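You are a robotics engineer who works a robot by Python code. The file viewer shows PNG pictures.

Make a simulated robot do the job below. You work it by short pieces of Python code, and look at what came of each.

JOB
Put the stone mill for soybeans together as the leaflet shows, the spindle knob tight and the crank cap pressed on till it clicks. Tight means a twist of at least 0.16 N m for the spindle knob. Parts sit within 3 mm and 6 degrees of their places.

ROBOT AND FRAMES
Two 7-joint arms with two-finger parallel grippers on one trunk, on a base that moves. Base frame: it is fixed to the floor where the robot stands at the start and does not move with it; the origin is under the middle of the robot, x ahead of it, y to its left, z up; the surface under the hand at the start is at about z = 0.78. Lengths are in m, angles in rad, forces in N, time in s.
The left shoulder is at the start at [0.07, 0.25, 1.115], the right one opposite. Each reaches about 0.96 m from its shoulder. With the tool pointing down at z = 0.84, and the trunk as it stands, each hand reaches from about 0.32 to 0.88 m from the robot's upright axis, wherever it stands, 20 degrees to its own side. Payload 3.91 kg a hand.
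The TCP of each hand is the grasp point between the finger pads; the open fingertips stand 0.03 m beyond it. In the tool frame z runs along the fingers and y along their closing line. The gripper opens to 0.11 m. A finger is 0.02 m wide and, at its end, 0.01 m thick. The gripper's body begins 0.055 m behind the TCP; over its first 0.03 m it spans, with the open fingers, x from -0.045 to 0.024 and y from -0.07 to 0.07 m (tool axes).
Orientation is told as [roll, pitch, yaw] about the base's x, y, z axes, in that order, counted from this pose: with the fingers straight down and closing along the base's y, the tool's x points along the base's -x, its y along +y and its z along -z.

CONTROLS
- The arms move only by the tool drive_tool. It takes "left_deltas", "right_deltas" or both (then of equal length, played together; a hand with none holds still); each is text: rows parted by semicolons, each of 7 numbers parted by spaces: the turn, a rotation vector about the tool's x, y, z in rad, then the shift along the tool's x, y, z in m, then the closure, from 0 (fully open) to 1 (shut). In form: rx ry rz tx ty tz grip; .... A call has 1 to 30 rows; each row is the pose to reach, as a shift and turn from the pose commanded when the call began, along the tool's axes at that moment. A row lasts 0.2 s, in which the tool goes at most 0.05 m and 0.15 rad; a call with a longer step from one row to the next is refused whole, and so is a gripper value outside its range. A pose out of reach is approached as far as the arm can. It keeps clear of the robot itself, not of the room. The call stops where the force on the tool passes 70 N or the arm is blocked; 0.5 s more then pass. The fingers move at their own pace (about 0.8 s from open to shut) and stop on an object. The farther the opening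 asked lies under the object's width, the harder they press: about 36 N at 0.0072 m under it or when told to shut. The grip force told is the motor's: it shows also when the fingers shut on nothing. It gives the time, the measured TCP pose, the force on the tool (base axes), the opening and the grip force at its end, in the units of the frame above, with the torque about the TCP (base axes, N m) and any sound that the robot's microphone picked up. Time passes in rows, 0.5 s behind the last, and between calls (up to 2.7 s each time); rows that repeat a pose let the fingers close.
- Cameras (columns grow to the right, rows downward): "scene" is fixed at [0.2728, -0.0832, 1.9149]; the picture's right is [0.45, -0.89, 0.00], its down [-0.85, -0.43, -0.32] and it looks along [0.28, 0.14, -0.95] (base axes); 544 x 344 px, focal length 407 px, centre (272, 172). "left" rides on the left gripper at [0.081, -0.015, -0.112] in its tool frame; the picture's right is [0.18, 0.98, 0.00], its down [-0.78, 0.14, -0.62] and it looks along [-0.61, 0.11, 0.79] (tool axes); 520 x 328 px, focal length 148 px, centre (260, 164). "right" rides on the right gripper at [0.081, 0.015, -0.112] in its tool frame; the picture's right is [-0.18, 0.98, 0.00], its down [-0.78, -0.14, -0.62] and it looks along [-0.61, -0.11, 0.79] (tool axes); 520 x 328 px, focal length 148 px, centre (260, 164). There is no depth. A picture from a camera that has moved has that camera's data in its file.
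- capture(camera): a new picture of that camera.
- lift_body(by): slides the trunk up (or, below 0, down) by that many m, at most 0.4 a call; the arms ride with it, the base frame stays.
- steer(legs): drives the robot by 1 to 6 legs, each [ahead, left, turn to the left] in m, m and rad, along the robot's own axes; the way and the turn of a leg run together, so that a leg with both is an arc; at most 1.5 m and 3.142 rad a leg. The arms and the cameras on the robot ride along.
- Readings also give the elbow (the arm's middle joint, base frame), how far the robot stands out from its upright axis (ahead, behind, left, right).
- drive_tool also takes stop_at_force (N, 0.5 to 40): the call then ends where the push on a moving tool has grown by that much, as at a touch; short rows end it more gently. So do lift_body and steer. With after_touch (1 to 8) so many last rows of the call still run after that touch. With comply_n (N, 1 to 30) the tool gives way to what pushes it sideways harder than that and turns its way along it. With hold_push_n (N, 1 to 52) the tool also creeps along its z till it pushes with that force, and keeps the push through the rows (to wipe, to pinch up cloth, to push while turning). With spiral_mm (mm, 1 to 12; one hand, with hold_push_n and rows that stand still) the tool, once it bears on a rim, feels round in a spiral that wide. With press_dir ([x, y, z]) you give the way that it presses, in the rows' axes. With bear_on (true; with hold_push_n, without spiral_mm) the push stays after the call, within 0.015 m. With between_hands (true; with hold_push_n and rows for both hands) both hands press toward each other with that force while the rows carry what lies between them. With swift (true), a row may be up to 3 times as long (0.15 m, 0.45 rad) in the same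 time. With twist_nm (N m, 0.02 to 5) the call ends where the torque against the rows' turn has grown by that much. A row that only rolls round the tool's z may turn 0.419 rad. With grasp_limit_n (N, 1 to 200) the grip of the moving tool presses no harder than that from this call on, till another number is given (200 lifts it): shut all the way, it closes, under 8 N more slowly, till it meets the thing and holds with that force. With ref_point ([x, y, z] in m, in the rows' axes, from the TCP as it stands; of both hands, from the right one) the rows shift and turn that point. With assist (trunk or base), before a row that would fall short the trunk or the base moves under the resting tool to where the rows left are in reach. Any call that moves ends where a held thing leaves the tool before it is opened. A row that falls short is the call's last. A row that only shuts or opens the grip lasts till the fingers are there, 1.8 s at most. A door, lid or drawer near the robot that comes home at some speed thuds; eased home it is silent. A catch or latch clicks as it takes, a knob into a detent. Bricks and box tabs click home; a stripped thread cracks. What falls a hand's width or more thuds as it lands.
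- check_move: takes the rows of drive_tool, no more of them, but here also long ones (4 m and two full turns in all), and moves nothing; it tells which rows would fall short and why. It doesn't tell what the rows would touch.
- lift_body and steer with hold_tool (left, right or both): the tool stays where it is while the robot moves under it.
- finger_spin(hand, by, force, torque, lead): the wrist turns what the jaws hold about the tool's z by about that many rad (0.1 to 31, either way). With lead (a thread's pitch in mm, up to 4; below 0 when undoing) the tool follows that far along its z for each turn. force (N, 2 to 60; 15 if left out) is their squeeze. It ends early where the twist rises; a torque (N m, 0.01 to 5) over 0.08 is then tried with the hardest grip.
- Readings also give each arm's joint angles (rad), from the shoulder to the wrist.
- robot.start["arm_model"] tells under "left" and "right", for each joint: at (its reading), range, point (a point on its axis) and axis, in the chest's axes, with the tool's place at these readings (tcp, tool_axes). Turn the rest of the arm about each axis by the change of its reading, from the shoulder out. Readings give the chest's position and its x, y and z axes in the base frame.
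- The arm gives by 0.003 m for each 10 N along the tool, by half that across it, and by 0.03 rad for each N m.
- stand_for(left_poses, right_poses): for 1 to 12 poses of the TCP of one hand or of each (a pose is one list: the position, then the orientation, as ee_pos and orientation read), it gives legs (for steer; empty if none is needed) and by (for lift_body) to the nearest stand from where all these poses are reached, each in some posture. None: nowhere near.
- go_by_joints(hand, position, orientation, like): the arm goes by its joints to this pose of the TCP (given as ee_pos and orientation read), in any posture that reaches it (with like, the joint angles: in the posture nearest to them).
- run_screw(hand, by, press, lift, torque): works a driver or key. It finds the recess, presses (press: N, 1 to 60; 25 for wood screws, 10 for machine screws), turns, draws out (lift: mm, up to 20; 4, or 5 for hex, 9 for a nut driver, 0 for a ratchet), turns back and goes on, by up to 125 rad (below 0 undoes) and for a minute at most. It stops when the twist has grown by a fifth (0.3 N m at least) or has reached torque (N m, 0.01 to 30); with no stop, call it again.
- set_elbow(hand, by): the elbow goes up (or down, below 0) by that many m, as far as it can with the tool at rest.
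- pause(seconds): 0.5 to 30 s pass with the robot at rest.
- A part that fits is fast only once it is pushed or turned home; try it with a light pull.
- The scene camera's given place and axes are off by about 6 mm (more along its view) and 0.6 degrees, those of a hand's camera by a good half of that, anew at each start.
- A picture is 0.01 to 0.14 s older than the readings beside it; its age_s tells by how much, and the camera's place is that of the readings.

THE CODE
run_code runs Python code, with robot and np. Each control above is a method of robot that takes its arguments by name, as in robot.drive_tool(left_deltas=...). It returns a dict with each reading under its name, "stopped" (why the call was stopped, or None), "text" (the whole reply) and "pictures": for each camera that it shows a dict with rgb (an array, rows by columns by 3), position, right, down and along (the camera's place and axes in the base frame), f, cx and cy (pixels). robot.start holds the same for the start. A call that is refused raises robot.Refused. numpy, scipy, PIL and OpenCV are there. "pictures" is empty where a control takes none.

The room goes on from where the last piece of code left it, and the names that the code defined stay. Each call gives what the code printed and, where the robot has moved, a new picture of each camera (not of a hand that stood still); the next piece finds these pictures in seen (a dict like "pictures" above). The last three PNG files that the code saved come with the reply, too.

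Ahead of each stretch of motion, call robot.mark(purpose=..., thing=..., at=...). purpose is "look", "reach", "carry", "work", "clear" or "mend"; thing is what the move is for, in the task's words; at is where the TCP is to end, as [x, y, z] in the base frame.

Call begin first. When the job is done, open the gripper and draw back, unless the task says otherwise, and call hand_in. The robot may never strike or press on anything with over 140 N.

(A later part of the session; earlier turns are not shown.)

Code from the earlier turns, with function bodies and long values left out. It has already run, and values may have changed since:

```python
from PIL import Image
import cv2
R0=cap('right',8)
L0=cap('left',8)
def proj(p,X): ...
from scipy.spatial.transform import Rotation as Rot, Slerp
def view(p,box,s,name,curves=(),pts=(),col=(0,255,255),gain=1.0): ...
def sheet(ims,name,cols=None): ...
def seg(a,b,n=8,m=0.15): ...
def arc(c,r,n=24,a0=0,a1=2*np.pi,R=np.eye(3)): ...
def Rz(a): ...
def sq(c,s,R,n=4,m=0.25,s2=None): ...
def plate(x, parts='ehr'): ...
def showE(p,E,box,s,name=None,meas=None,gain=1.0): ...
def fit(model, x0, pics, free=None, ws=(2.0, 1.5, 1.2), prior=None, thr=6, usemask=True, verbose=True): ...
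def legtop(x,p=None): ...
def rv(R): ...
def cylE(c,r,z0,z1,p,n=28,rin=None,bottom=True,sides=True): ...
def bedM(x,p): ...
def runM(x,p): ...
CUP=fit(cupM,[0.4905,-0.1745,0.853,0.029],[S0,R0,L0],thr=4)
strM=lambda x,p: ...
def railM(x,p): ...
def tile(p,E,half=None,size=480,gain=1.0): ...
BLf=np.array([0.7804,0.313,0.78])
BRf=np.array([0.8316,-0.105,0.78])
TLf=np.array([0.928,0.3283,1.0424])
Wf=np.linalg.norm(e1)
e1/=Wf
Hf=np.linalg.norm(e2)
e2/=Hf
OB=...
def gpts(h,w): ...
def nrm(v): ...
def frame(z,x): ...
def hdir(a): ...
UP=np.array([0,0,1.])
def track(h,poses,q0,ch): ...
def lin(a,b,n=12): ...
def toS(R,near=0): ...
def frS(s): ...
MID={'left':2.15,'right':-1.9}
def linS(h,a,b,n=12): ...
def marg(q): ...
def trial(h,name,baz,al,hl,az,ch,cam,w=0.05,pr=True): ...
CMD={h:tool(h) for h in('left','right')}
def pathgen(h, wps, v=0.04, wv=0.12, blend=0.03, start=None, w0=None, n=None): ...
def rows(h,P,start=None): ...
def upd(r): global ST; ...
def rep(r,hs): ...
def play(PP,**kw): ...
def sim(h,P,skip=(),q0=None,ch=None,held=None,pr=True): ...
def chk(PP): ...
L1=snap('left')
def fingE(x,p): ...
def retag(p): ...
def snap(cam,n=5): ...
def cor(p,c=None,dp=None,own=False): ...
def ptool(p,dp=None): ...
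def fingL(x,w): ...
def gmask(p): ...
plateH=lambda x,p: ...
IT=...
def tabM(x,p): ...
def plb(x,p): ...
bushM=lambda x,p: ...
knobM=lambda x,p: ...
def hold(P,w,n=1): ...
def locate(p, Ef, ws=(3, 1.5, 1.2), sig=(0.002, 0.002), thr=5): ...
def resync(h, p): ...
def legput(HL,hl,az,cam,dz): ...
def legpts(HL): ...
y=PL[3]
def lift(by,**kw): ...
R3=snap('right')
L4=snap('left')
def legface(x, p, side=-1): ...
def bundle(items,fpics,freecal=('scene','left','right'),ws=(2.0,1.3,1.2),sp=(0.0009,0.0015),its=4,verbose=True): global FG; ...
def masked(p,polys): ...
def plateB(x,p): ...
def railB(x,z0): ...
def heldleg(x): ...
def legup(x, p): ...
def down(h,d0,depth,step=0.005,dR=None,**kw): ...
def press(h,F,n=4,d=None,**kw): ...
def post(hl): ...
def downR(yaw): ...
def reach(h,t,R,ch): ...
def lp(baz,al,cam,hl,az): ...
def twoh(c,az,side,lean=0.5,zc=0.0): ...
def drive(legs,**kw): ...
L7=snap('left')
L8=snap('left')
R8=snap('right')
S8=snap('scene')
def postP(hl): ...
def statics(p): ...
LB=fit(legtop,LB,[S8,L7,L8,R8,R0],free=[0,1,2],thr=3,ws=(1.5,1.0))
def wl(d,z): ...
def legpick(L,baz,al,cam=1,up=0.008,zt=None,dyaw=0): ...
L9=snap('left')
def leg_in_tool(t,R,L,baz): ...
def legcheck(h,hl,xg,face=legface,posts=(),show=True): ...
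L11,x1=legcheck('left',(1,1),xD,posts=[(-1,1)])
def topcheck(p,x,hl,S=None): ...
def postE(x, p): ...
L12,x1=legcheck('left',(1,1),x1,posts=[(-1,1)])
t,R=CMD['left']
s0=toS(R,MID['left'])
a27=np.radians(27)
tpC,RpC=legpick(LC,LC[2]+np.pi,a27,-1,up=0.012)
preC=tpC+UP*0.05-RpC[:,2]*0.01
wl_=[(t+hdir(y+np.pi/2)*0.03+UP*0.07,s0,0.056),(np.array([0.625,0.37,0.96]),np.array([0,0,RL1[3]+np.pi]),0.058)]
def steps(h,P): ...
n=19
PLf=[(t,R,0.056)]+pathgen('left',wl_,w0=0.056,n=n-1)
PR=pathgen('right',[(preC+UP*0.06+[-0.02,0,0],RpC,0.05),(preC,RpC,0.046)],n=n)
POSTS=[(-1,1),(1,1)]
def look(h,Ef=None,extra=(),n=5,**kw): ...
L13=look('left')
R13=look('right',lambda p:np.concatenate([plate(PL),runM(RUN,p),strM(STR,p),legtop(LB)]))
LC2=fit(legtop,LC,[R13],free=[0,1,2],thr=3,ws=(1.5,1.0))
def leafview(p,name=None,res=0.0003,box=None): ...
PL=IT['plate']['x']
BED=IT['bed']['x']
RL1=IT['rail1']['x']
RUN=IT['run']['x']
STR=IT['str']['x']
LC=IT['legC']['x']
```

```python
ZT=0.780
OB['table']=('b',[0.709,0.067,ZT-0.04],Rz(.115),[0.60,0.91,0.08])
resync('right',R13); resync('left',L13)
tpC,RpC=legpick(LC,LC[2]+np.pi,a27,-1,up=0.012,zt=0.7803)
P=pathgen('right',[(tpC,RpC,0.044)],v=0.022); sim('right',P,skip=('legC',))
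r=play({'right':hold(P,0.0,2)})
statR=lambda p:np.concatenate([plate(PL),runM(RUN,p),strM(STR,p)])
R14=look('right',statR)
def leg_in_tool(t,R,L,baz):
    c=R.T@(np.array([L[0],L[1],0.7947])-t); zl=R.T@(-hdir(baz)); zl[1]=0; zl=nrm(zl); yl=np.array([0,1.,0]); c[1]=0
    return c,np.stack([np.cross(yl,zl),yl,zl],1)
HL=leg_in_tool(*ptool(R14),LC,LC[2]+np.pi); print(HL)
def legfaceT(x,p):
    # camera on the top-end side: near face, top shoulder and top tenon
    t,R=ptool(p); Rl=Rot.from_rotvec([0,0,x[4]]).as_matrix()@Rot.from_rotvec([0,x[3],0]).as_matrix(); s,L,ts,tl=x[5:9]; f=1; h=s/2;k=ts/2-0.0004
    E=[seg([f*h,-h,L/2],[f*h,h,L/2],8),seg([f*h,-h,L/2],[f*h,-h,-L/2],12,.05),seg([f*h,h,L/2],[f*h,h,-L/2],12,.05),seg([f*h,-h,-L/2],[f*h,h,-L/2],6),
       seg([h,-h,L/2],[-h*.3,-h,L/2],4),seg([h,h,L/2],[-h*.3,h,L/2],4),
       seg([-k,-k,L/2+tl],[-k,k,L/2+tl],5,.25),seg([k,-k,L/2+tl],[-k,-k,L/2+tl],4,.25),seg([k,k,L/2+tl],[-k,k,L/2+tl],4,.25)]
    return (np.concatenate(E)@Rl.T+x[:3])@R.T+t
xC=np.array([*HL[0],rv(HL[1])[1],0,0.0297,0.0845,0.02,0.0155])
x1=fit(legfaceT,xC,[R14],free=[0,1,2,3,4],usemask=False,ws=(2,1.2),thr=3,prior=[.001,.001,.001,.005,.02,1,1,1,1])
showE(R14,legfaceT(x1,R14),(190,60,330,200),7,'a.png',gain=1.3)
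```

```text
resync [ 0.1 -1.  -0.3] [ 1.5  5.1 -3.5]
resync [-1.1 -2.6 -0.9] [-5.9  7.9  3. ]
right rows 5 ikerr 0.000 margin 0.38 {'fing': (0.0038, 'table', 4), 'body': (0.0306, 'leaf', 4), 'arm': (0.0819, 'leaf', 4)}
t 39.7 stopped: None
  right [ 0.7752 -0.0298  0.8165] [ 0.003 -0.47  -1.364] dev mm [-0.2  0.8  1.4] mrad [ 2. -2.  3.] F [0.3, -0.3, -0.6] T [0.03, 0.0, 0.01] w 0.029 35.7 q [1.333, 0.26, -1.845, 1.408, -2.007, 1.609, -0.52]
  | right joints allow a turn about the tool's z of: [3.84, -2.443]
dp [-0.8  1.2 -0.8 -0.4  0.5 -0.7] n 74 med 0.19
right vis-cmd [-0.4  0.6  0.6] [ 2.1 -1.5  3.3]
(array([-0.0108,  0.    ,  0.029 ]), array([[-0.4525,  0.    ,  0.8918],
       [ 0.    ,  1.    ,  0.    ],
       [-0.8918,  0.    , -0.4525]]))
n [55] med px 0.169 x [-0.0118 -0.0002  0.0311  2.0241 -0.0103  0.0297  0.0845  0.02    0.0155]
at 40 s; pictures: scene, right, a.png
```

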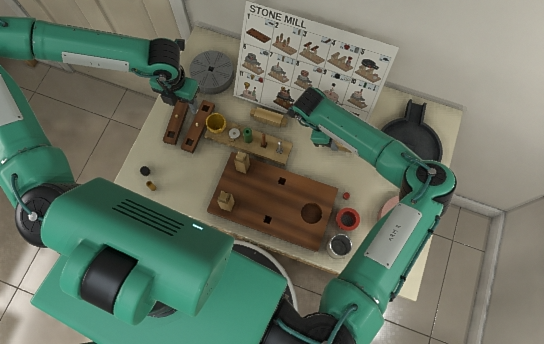

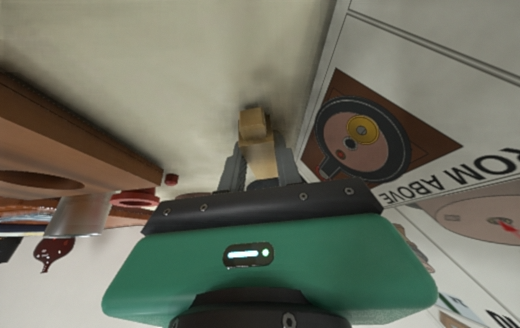

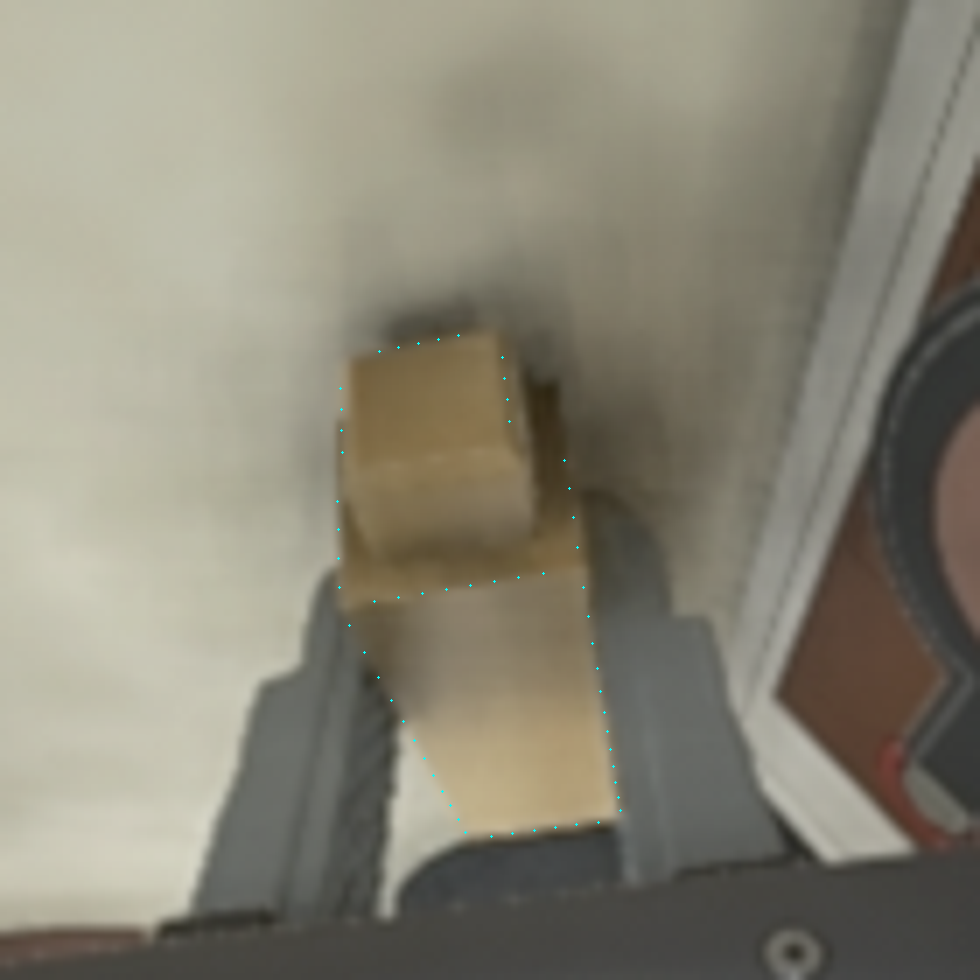

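```python
del OB['legC']
xC=(xC+2*x1)/3; xC[4]=0; HL=heldleg(xC)
tu,Ru=legput(HL,(-1,-1),y+np.pi/2,-1,0.0155+0.008)
t,R=CMD['right']; s0=toS(R,MID['right']); s1=toS(Ru,MID['right']); print(s0,s1,tu)
wps=[(t+[-0.015,0,0.06],s0),(np.array([0.62,-0.03,0.945]),s0+(s1-s0)*0.6),(tu+UP*0.03,s1),(tu,s1)]
P=pathgen('right',wps,wv=0.13,v=0.042); sim('right',P,held=legpts(HL),skip=('table',)); print(steps('right',P)); chk({'right':P})
sim('right',[(tu-UP*0.024,Ru,0.03)],q0=sim('right',P,pr=False)[-1])
```

```text
[-0.4613 -0.0962 -1.3653] [ 1.104  0.134 -1.45 ] [0.4751 0.0114 0.8965]
right rows 16 ikerr 0.000 margin 0.17 {'fing': (0.0436, 'leaf', 0), 'body': (0.0405, 'leaf', 0), 'arm': (0.0613, 'cup', 15), 'held': (0.0076, 'plate', 15)}
(np.float64(0.0401), np.float64(0.125))
check: every row is in reach
right rows 1 ikerr 0.000 margin 0.27 {'fing': (0.043, 'plate', 0), 'body': (0.0478, 'cup', 0), 'arm': (0.0365, 'cup', 0)}
at 40 s; pictures: scene
```

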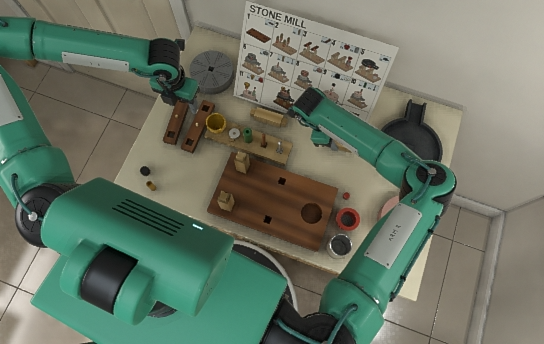

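```python
robot.mark(purpose='carry',thing='third post (leg)',at=[float(a) for a in tu-UP*0.023])
r=play({'right':P})
R15,x1=legcheck('right',(-1,-1),xC,face=legfaceT,posts=POSTS)
topcheck(R15,x1,(-1,-1))
```

```text
t 43.4 stopped: None
  right [0.474  0.0087 0.8955] [ 0.006  1.109 -1.442] dev mm [-1.1 -2.7 -1. ] mrad [-3. -3.  3.] F [0.1, 1.2, -1.4] T [-0.02, -0.04, -0.02] w 0.029 36.1 q [0.756, 1.018, -1.487, 2.314, -1.52, 0.454, -0.899]
  | right joints allow a turn about the tool's z of: [6.283, -2.094]
dp [ 0.2 -0.5  0.8  0.1 -0.3 -0.5] n 34 med 0.08
n [57] med px 0.206 x [-0.0107 -0.0001  0.0298  2.036   0.0067  0.0297  0.0845  0.02    0.0155]
tip-hole (plate axes, mm) [-1.22 -2.45  8.81] axis [-0.0034  0.0014  1.    ] yaw 0.001028406037853813
tip-hole (plate axes, mm) [-1.53 -2.28  9.68] axis [ 0.0025 -0.0052  1.    ] yaw -0.0019374019642646179
top by hand [ -1.3  -2.8 109.2] by scene [ -0.7  -3.  109.2] ref post [ 0.5 -0.5 84.5]
at 43 s; pictures: scene, right, a.png
```

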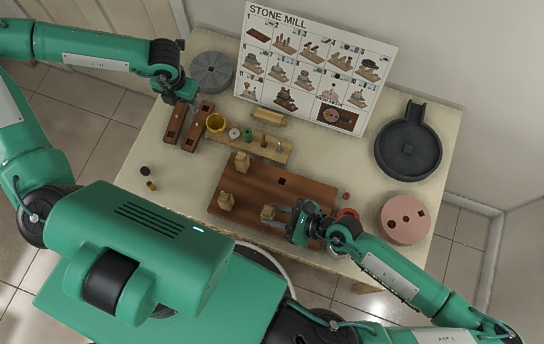

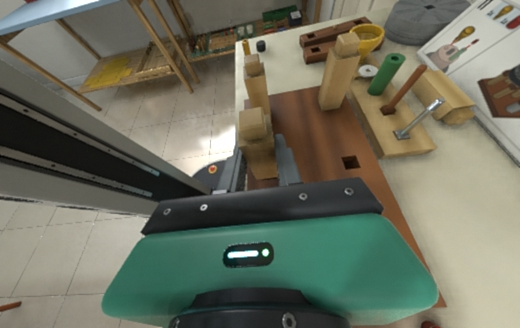

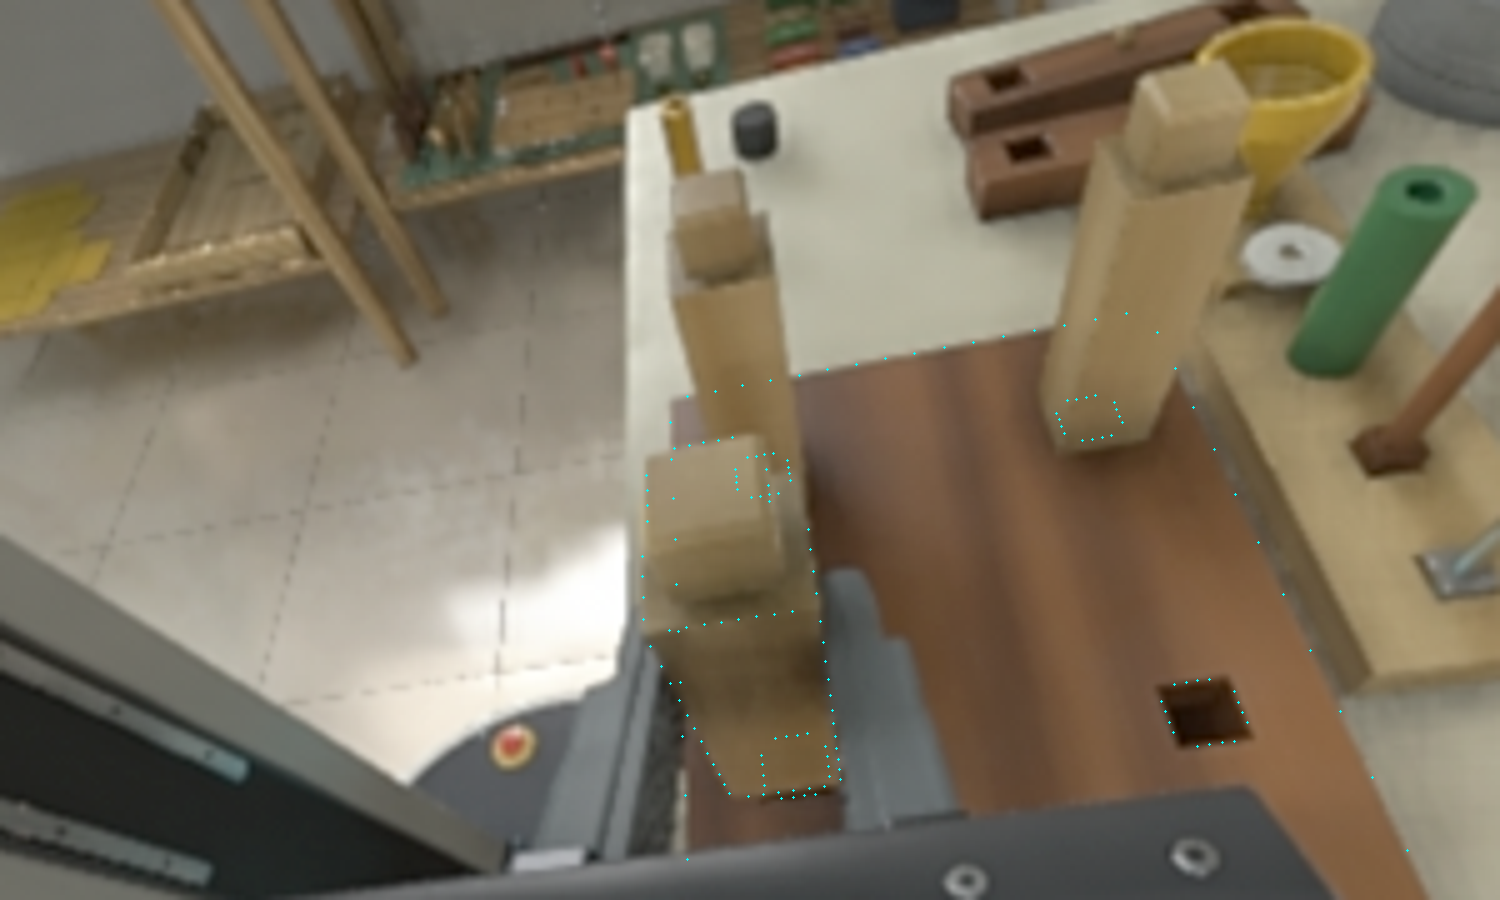

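```python
resync('right',R15)
robot.mark(purpose='work',thing='third post (leg) into its hole',at=[float(a) for a in CMD['right'][0]-UP*0.024])
r=down('right',Rz(PL[3])@[0.0012,0.0024,0],0.031,stop_at_force=14)
R16,x1=legcheck('right',(-1,-1),x1,face=legfaceT,posts=POSTS,show=False)
```

```text
resync [-1.2 -2.5  0.6] [-0.9 -3.6  2.5]
t 45.5 stopped: stopped in row 7 (right hand): the force on the tool changed by as much as was asked; the commanded pose now lies on the row's line, as far along as the tool got
  right [0.4761 0.0138 0.8717] [-0.005  1.112 -1.451] dev mm [1.3 2.4 5.5] mrad [1. 6. 1.] F [-0.6, 0.8, -1.1] T [-0.01, 0.12, 0.0] w 0.029 36.3 q [0.716, 0.991, -1.491, 2.26, -1.492, 0.445, -0.969]
  | right joints allow a turn about the tool's z of: [6.283, -1.92]
  | stopped in row 7 (right hand): the force on the tool changed by as much as was asked; the commanded pose now lies on the row's line, as far along as the tool got
went [  2.2   4.9 -25.5]
dp [-0.3 -1.5  0.7 -0.5 -0.6  0.3] n 38 med 0.06
n [57] med px 0.237 x [-0.0103 -0.0001  0.0289  2.0311  0.0074  0.0297  0.0845  0.02    0.0155]
tip-hole (plate axes, mm) [  0.11   0.36 -14.64] axis [ 0.0077 -0.0064  1.    ] yaw -0.00029489816518668555
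tip-hole (plate axes, mm) [  0.12  -0.55 -13.78] axis [ 0.0083 -0.0014  1.    ] yaw -0.0005700955810303832
at 46 s; pictures: scene, right
```

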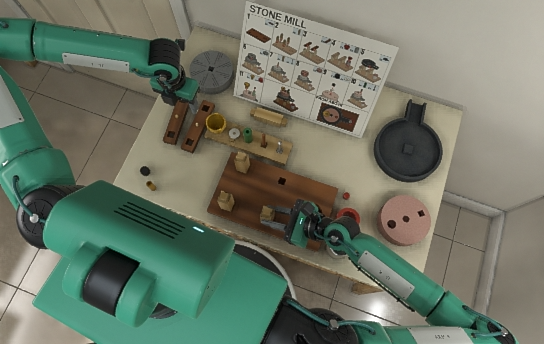

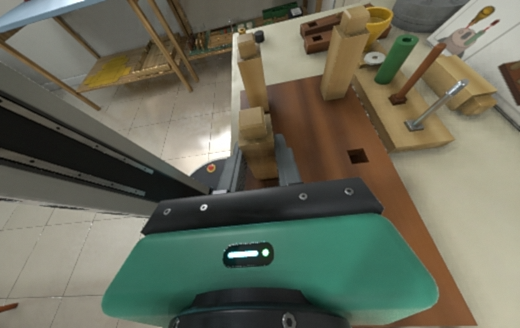

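```python
resync('right',R16); post((-1,-1)); POSTS.append((-1,-1))
def rodE(c,r,z0,z1,p,n=10):
    eye=cor(p)['position']; d=eye[:2]-np.asarray(c[:2]); a=np.arctan2(d[1],d[0]); b=np.arccos(min(1,r/np.linalg.norm(d)))
    return np.concatenate([seg([c[0]+r*np.cos(a+s_*b),c[1]+r*np.sin(a+s_*b),z0],[c[0]+r*np.cos(a+s_*b),c[1]+r*np.sin(a+s_*b),z1],n,.05) for s_ in(1,-1)])
greenM=lambda x,p:cylE(x[:2],x[3],x[5],x[2],p,n=16,rin=x[4])
GR=fit(greenM,[0.6655,0.1985,0.857,0.0115,0.005,0.802],[L7,L8,L11,R15,R16,R8],ws=(3,2,1.2))
def crankM(x,p):
    # x,y,ztop,r,foot top z,foot side,yaw, lean x, lean y
    E=np.concatenate([rodE(x[:2],x[3],x[4]+.004,x[2]-.003,p),arc([x[0],x[1],x[2]],x[3],10),sq([x[0],x[1],x[4]],x[5],Rz(x[6]),3,.25)])
    return E+(E[...,2:]-x[4])*[x[7],x[8],0]
CR=fit(crankM,[0.670,0.147,0.875,0.0045,0.808,0.015,0.12,0,0],[L7,L8,L11,L12,R15,R16,L13],ws=(3,2,1.2))
SP=fit(crankM,[0.675,0.097,0.868,0.004,0.803,0.015,0.12,0,0],[L8,L11,L12,R15,R16,L13,L4],ws=(3,2,1.2))
sheet([tile(L11,greenM(GR,L11)),tile(L11,crankM(CR,L11)),tile(L11,crankM(SP,L11)),tile(R16,greenM(GR,R16)),tile(R16,crankM(CR,R16)),tile(R16,crankM(SP,R16))],'a.png',3)
sheet([view(L12,(380,25,520,135),5,None,gain=1.3).rotate(180),view(L11,(380,0,520,110),5,None,gain=1.3).rotate(180),view(R15,(340,10,410,90),7,None),view(L13,(280,80,360,140),8,None)],'b.png',2)
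```

```text
resync [-0.4 -2.1  1.1] [-0.  -0.5  0.7]
n [47, 47, 47, 47, 47, 47] med px 0.198 x [0.6654 0.1974 0.8555 0.0128 0.0051 0.7978]
n [33, 37, 38, 38, 37, 40, 38] med px 0.219 x [ 0.6714  0.1478  0.8729  0.0046  0.8039  0.0165  0.1266 -0.0056 -0.0075]
n [25, 39, 39, 38, 36, 39, 42] med px 0.224 x [ 0.6769  0.0983  0.8643  0.0037  0.8006  0.0164  0.1178  0.005  -0.0105]
at 46 s; pictures: a.png, b.png
```

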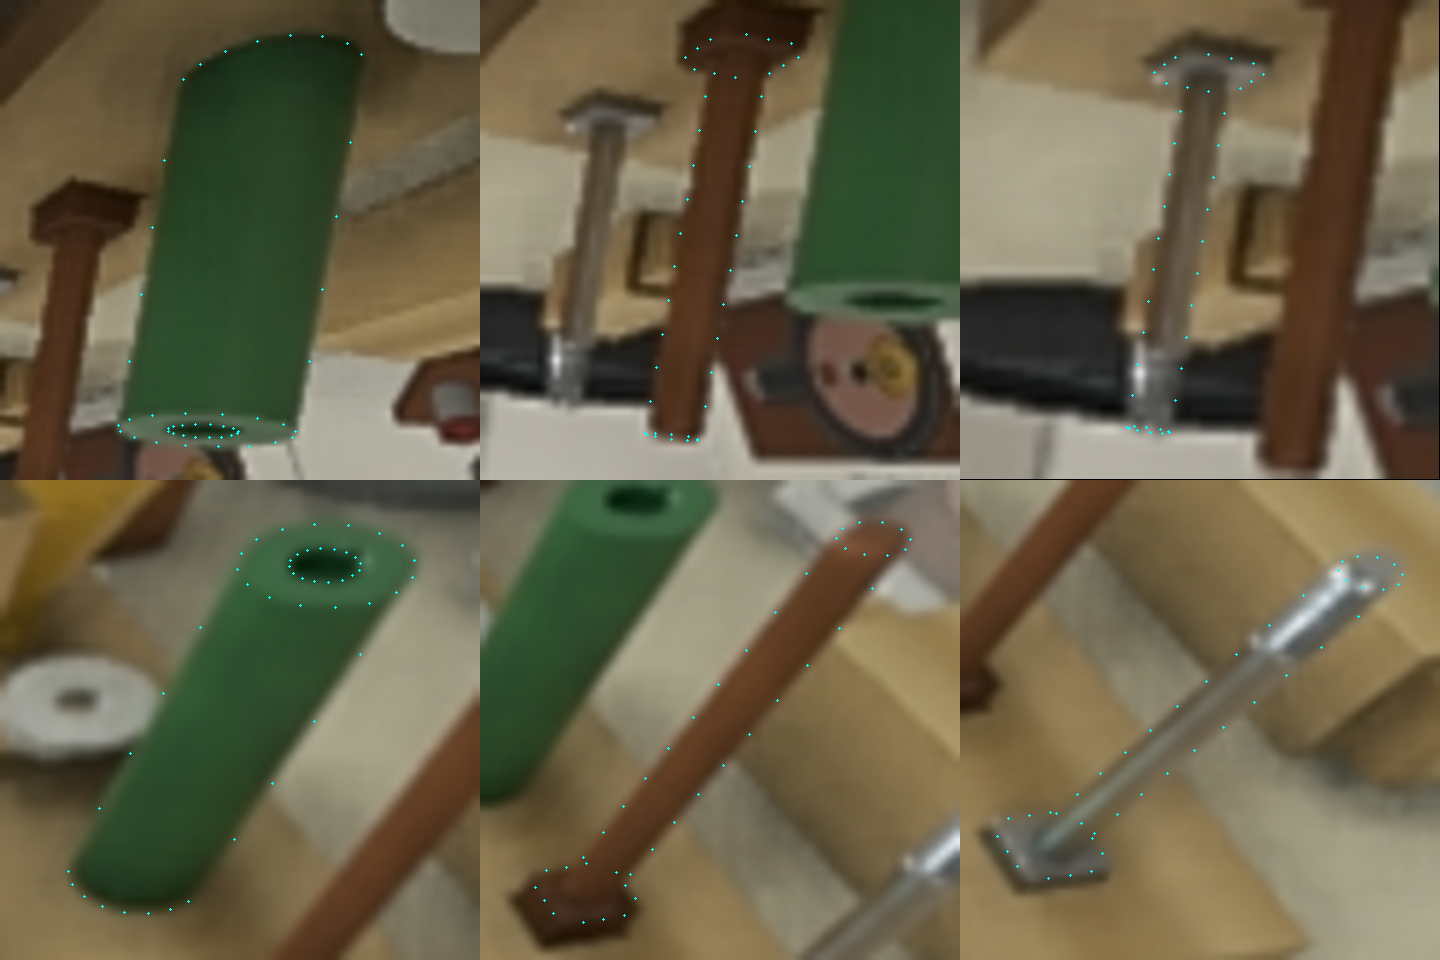

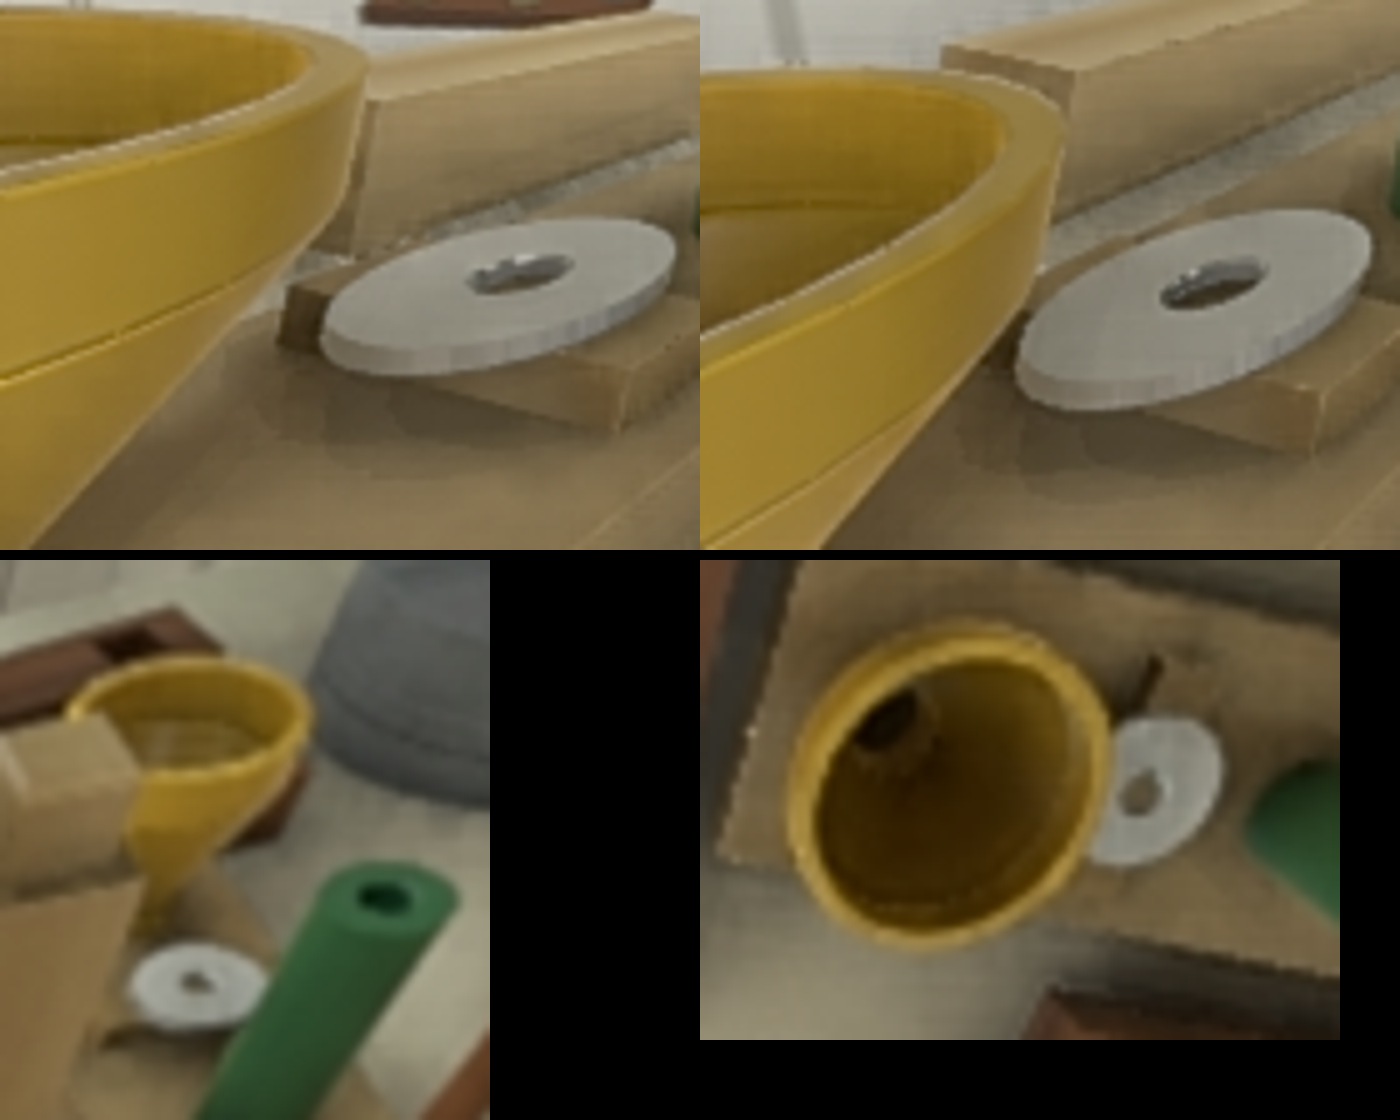

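```python
OB['green']=('c',GR[:2],0.013,0.79,0.856);OB['crank']=('c',CR[:2],0.006,0.79,0.874);OB['spindle']=('c',SP[:2],0.005,0.79,0.865);OB['hopper']=('c',[0.653,0.297],0.031,0.8,0.845);OB['cup']=('c',CUP[:2],0.029,0.78,0.86)
a30=np.radians(30)
tpB,RpB=legpick(LB,LB[2],a30,1,up=0.010,zt=0.7803); preB=tpB+UP*0.05-RpB[:,2]*0.01
t,R=CMD['right']; s0=toS(R,MID['right']); s1=toS(RpB,MID['right']); print(s0,s1)
P=[(t,R,0.056)]+pathgen('right',[(t-hdir(y+np.pi/2)*0.025+UP*0.075,s0,0.056),(np.array([0.73,0.12,0.955]),s1,0.05),(preB,s1,0.046)],w0=0.056)
sim('right',P);print(steps('right',P));chk({'right':P})
sim('right',pathgen('right',[(tpB,RpB,0.044)],start=(preB,RpB),w0=0.046),skip=('legB','table'),q0=sim('right',P,pr=False)[-1])
def handgap(PLf,PR):
    from scipy.spatial import cKDTree
    out=[]
    for a,b in zip(PLf,PR):
        A=np.concatenate(gpts('left',max(a[2],0)))@a[1].T+a[0];B=np.concatenate(gpts('right',max(b[2],0)))@b[1].T+b[0]; out.append(cKDTree(A).query(B)[0].min())
    return round(min(out),3)
print(handgap([(*CMD['left'],.058)]*len(P),P))
```

```text
[ 1.1031  0.1395 -1.4469] [ 0.5186  0.0719 -1.4331]
right rows 14 ikerr 0.000 margin 0.17 {'fing': (0.0122, 'post-1-1', 0), 'body': (0.0406, 'leaf', 13), 'arm': (0.03, 'cup', 0)}
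(np.float64(0.0386), np.float64(0.08))
check: every row is in reach
right rows 4 ikerr 0.000 margin 0.63 {'fing': (0.0069, 'leaf', 3), 'body': (0.0118, 'leaf', 3), 'arm': (0.0613, 'leaf', 3)}
0.148
at 46 s; pictures: scene
```

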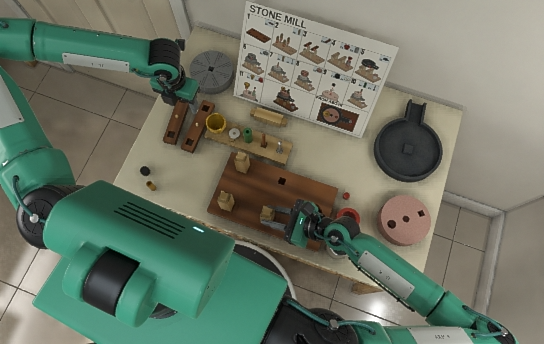

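```python
robot.mark(purpose='reach',thing='fourth post (leg)',at=[float(a) for a in tpB])
r=play({'right':P})
statB=lambda p:np.concatenate([plate(PL),bedM(BED,p),railM(RL1,0),greenM(GR,p)])
R17=look('right',statB)
LB2=fit(legtop,LB,[R17],free=[0,1,2],thr=3,ws=(1.5,1.0))
showE(R17,np.concatenate([legtop(LB2),statB(R17),seg(BLf,BRf,40,0),seg(BLf,TLf,40,0)]),(0,0,520,260),3,'a.png',gain=1.2)
leafview(R17,'b.png')
```

```text
t 49.2 stopped: None
  right [0.7613 0.1514 0.8751] [ 0.011  0.526 -1.428] dev mm [-0.9 -1.2  1.7] mrad [ 4. -9. -0.] F [-0.5, 0.9, 0.3] T [-0.01, -0.02, -0.02] w 0.0462 0.1 q [1.216, 0.281, -1.511, 1.424, -1.6, 1.04, -0.658]
  | right joints allow a turn about the tool's z of: [3.665, -2.269]
dp [ 0.3  1.5 -0.1 -1.6  0.9  1.2] n 98 med 0.15
right vis-cmd [0.3 0.9 2. ] [ 2.5 -7.1  2. ]
n [46] med px 0.18 x [0.759  0.178  1.7126 0.7804 0.0297 0.0845 0.02   0.016  0.016 ]
at 49 s; pictures: scene, right, a.png, b.png
```

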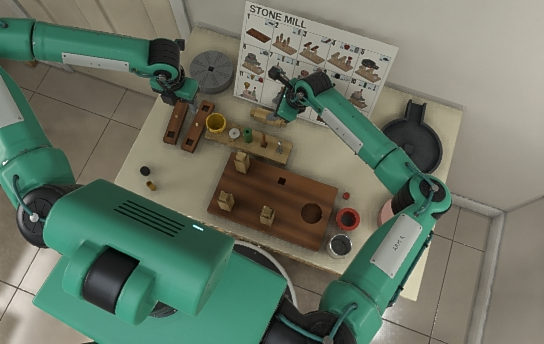

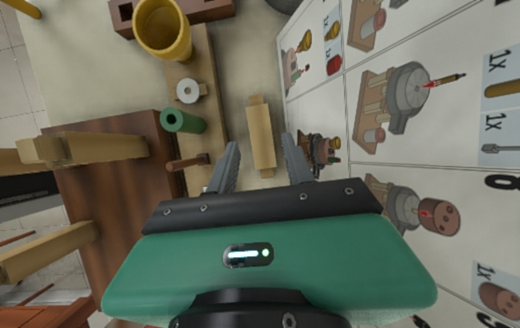

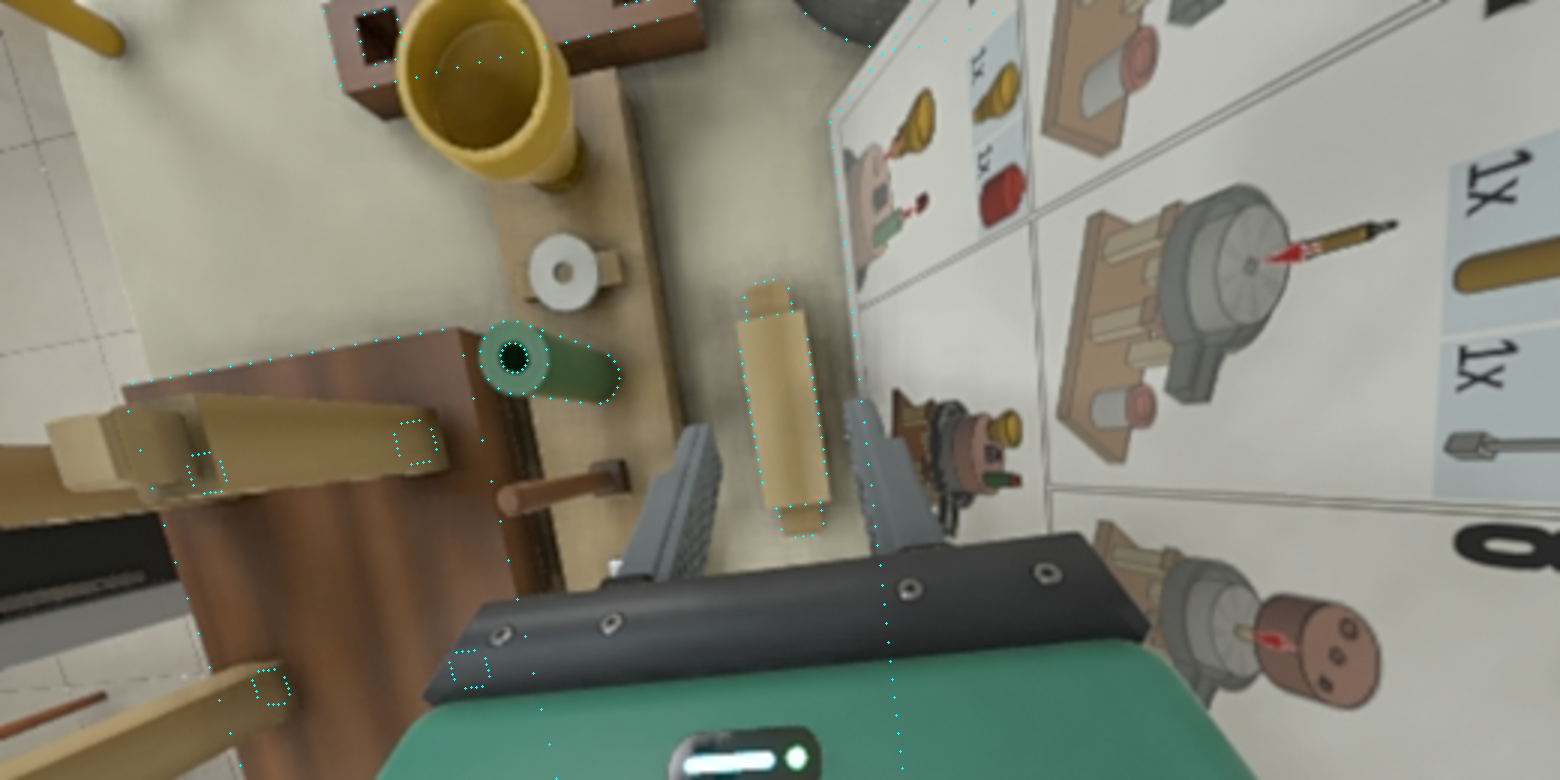

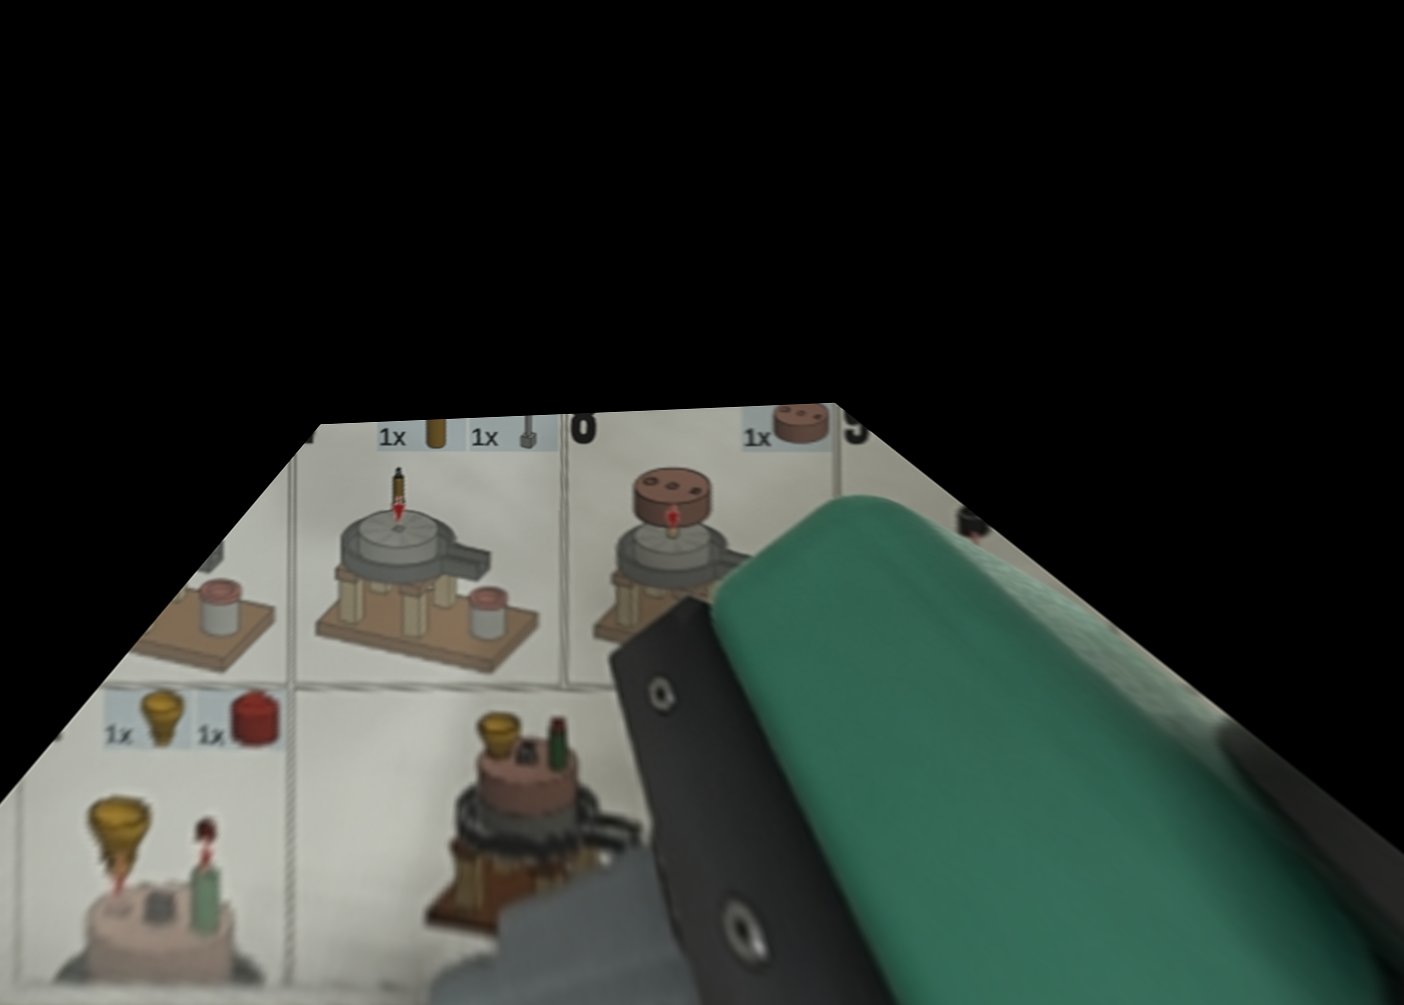

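```python
resync('right',R17); LB=LB2
tpB,RpB=legpick(LB,LB[2],a30,1,up=0.010,zt=0.7803)
P=pathgen('right',[(tpB,RpB,0.042)],v=0.02); sim('right',P,skip=('legB','table'))
r=play({'right':hold(P,0.0,2)})
R18=look('right',statB)
HL=leg_in_tool(*ptool(R18),LB,LB[2]); print(HL)
xB=np.array([*HL[0],rv(HL[1])[1],0,0.0297,0.0845,0.02,0.015])
x1=fit(legface,xB,[R18],free=[0,1,2,3,4],usemask=False,ws=(2,1.2),thr=3,prior=[.001,.001,.001,.005,.02,1,1,1,1])
del OB['legB']
xB=(xB+x1)/2; xB[4]=0; HL=heldleg(xB)
tu,Ru=legput(HL,(1,-1),y+np.pi/2,1,0.015+0.008)
t,R=CMD['right']; s0=toS(R,MID['right']); s1=toS(Ru,MID['right']); print(s0,s1,tu)
wps=[(t+[-0.006,0,0.08],s0),(np.array([0.715,0.11,0.965]),s0+(s1-s0)*0.2),(np.array([0.61,0.03,0.975]),s0+(s1-s0)*0.85),(tu+UP*0.03,s1),(tu,s1)]
P=pathgen('right',wps,wv=0.14,v=0.045); sim('right',P,held=legpts(HL),skip=('table',)); print(steps('right',P)); chk({'right':P})
sim('right',[(tu-UP*0.024,Ru,0.03)],q0=sim('right',P,pr=False)[-1])
```

```text
resync [0.3 0.9 2. ] [ 2.5 -7.1  2. ]
right rows 5 ikerr 0.000 margin 0.64 {'fing': (0.0074, 'leaf', 4), 'body': (0.0112, 'leaf', 4), 'arm': (0.0606, 'leaf', 4)}
t 51.2 stopped: None
  right [0.7616 0.1569 0.8147] [ 0.001  0.522 -1.433] dev mm [-0.4 -0.  -0.1] mrad [-1. -1. -4.] F [-0.1, -0.5, -0.2] T [-0.01, -0.01, -0.01] w 0.0291 36.3 q [1.14, 0.239, -1.539, 1.325, -1.623, 0.984, -0.728]
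  | right joints allow a turn about the tool's z of: [3.665, -2.269]
dp [-0.7  0.9  0.6 -1.9  0.1  1.5] n 69 med 0.16
right vis-cmd [-0.7  1.4  0.4] [-2.7  0.2 -1.2]
(array([0.0069, 0.    , 0.0276]), array([[-0.4977,  0.    , -0.8674],
       [ 0.    ,  1.    ,  0.    ],
       [ 0.8674,  0.    , -0.4977]]))
n [46] med px 0.134 x [ 0.0074  0.      0.0263 -2.0925  0.001   0.0297  0.0845  0.02    0.015 ]
[ 0.5183  0.074  -1.429 ] [ 1.0418  0.1265 -4.5916] [0.5937 0.0284 0.8919]
right rows 27 ikerr 0.000 margin 0.42 {'fing': (0.0344, 'leaf', 0), 'body': (0.0199, 'leaf', 0), 'arm': (0.0691, 'leaf', 0), 'held': (0.0071, 'plate', 26)}
(np.float64(0.0438), np.float64(0.136))
check: every row is in reach
right rows 1 ikerr 0.000 margin 0.53 {'fing': (0.0371, 'plate', 0), 'body': (0.0124, 'plate', 0), 'arm': (0.0824, 'cup', 0)}
at 51 s; pictures: scene, right
```

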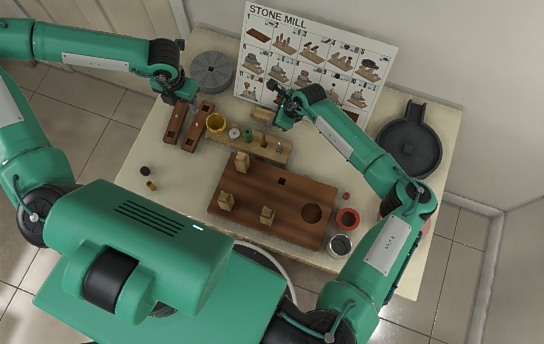

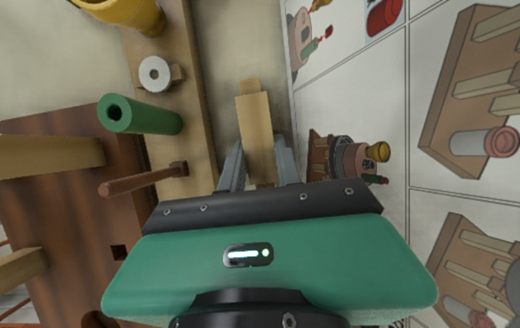

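```python
robot.mark(purpose='carry',thing='fourth post (leg)',at=[float(a) for a in tu-UP*0.023])
r=play({'right':P})
R19,x1=legcheck('right',(1,-1),xB,posts=POSTS)
topcheck(R19,x1,(1,-1))
```

```text
t 57.0 stopped: None
  right [0.5919 0.0283 0.8895] [ 0.011 -1.047  1.681] dev mm [-1.8 -0.1 -2.4] mrad [-3.  5. -1.] F [-0.5, 0.8, 0.0] T [-0.02, 0.02, 0.03] w 0.0291 35.8 q [0.929, 0.853, -1.459, 2.032, -1.295, 0.597, 2.154]
  | right joints allow a turn about the tool's z of: [2.618, -5.236]
dp [ 1.9 -1.5 -0.3  0.1 -0.5 -1. ] n 24 med 0.11
n [45] med px 0.124 x [ 0.0074 -0.      0.027  -2.08    0.0084  0.0297  0.0845  0.02    0.015 ]
tip-hole (plate axes, mm) [-0.76 -1.83  6.41] axis [0.0046 0.0031 1.    ] yaw -0.003772332593067418
tip-hole (plate axes, mm) [-1.15 -2.65  6.19] axis [0.012  0.0153 0.9998] yaw -0.007833919074252016
top by hand [  0.   -1.1 105.7] by scene [ -0.8   0.8 105.7] ref post [ 0.6 -0.5 84.5]
at 57 s; pictures: scene, right, a.png
```

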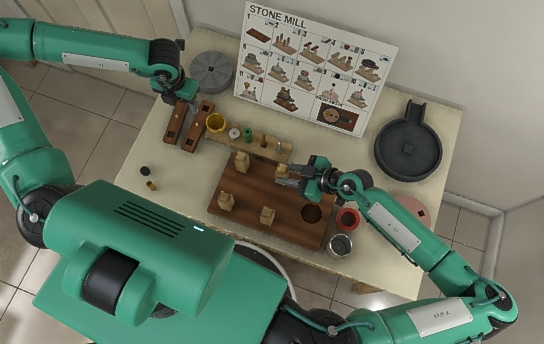

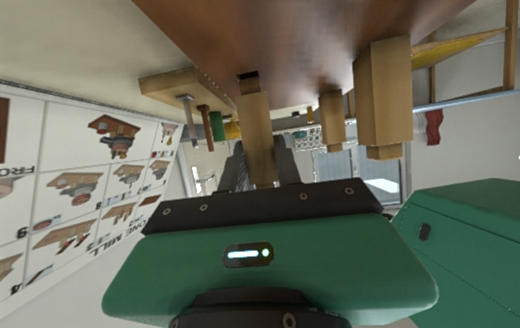

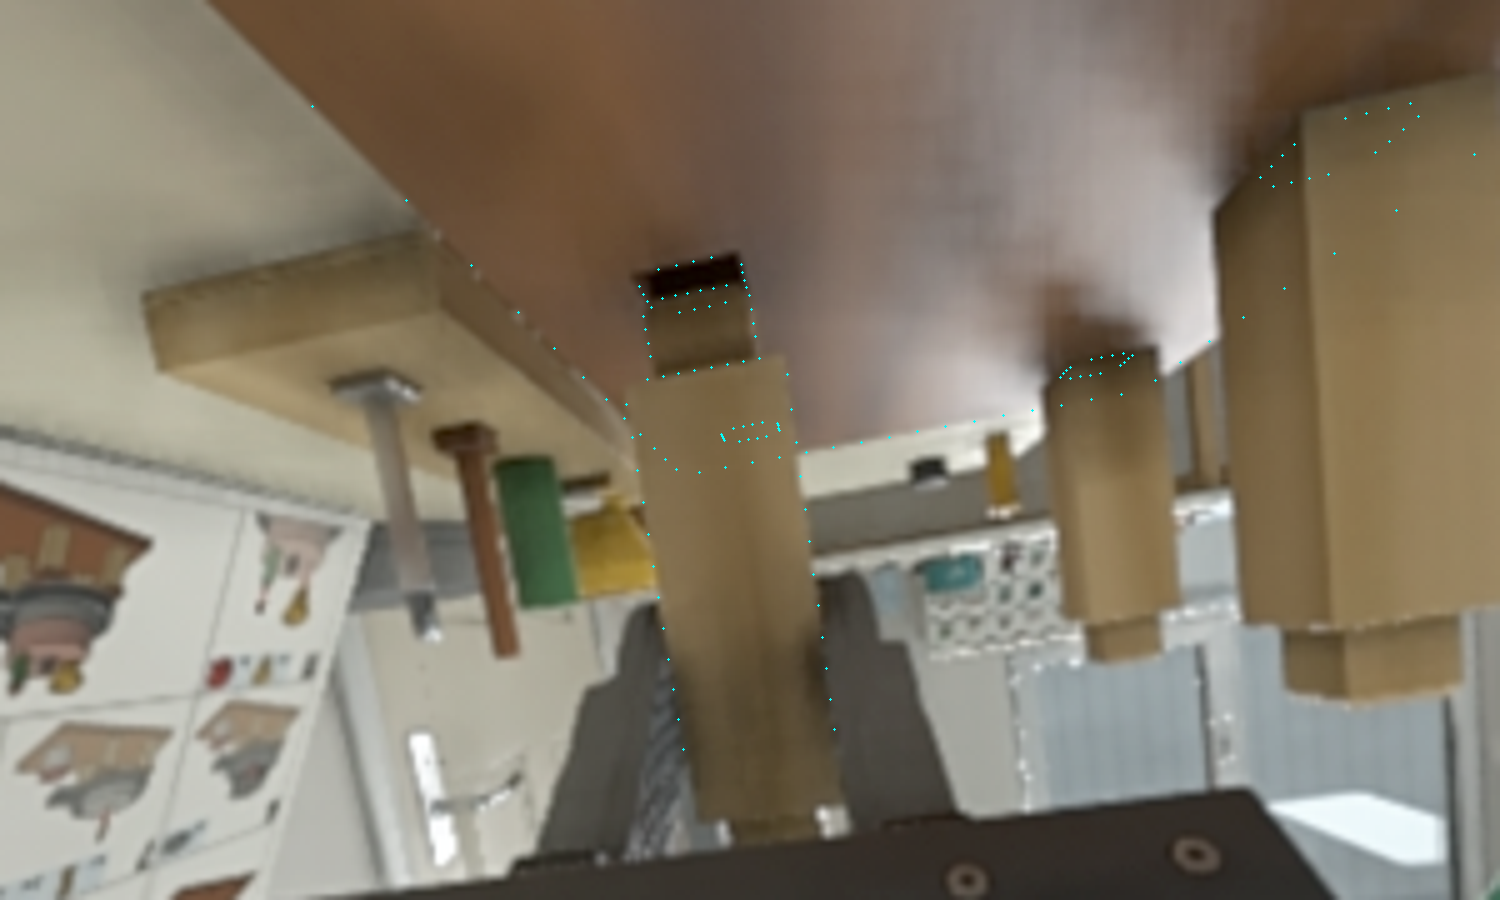

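```python
resync('right',R19)
robot.mark(purpose='work',thing='fourth post (leg) into its hole',at=[float(a) for a in CMD['right'][0]-UP*0.021])
r=down('right',Rz(PL[3])@[0.001,0.0011,0],0.027,stop_at_force=14)
R20,x1=legcheck('right',(1,-1),x1,posts=POSTS)
```

```text
resync [-0.3 -1.6 -1.2] [-3.7  4.1 -2.4]
t 59.1 stopped: stopped in row 6 (right hand): the force on the tool changed by as much as was asked; the commanded pose now lies on the row's line, as far along as the tool got
  right [0.5937 0.0292 0.8705] [ 0.004 -1.045  1.689] dev mm [-0.6  1.2  6.8] mrad [-1. -3.  3.] F [0.3, -3.2, 1.5] T [-0.12, 0.04, 0.01] w 0.0291 36.3 q [0.895, 0.836, -1.461, 1.991, -1.285, 0.592, 2.1]
  | right joints allow a turn about the tool's z of: [2.793, -5.061]
  | stopped in row 6 (right hand): the force on the tool changed by as much as was asked; the commanded pose now lies on the row's line, as far along as the tool got
went [  0.2   2.5 -20.2]
dp [ 0.4 -0.3 -0.7  0.4 -0.1 -0.9] n 17 med 0.09
n [34] med px 0.176 x [ 0.0072  0.      0.0289 -2.081   0.0037  0.0297  0.0845  0.02    0.015 ]
tip-hole (plate axes, mm) [ -0.17   0.43 -14.27] axis [0.0091 0.0161 0.9998] yaw -0.005392175786248288
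tip-hole (plate axes, mm) [  0.03   2.26 -15.09] axis [0.005  0.0151 0.9999] yaw -0.003105188022658467
at 59 s; pictures: scene, right, a.png
```

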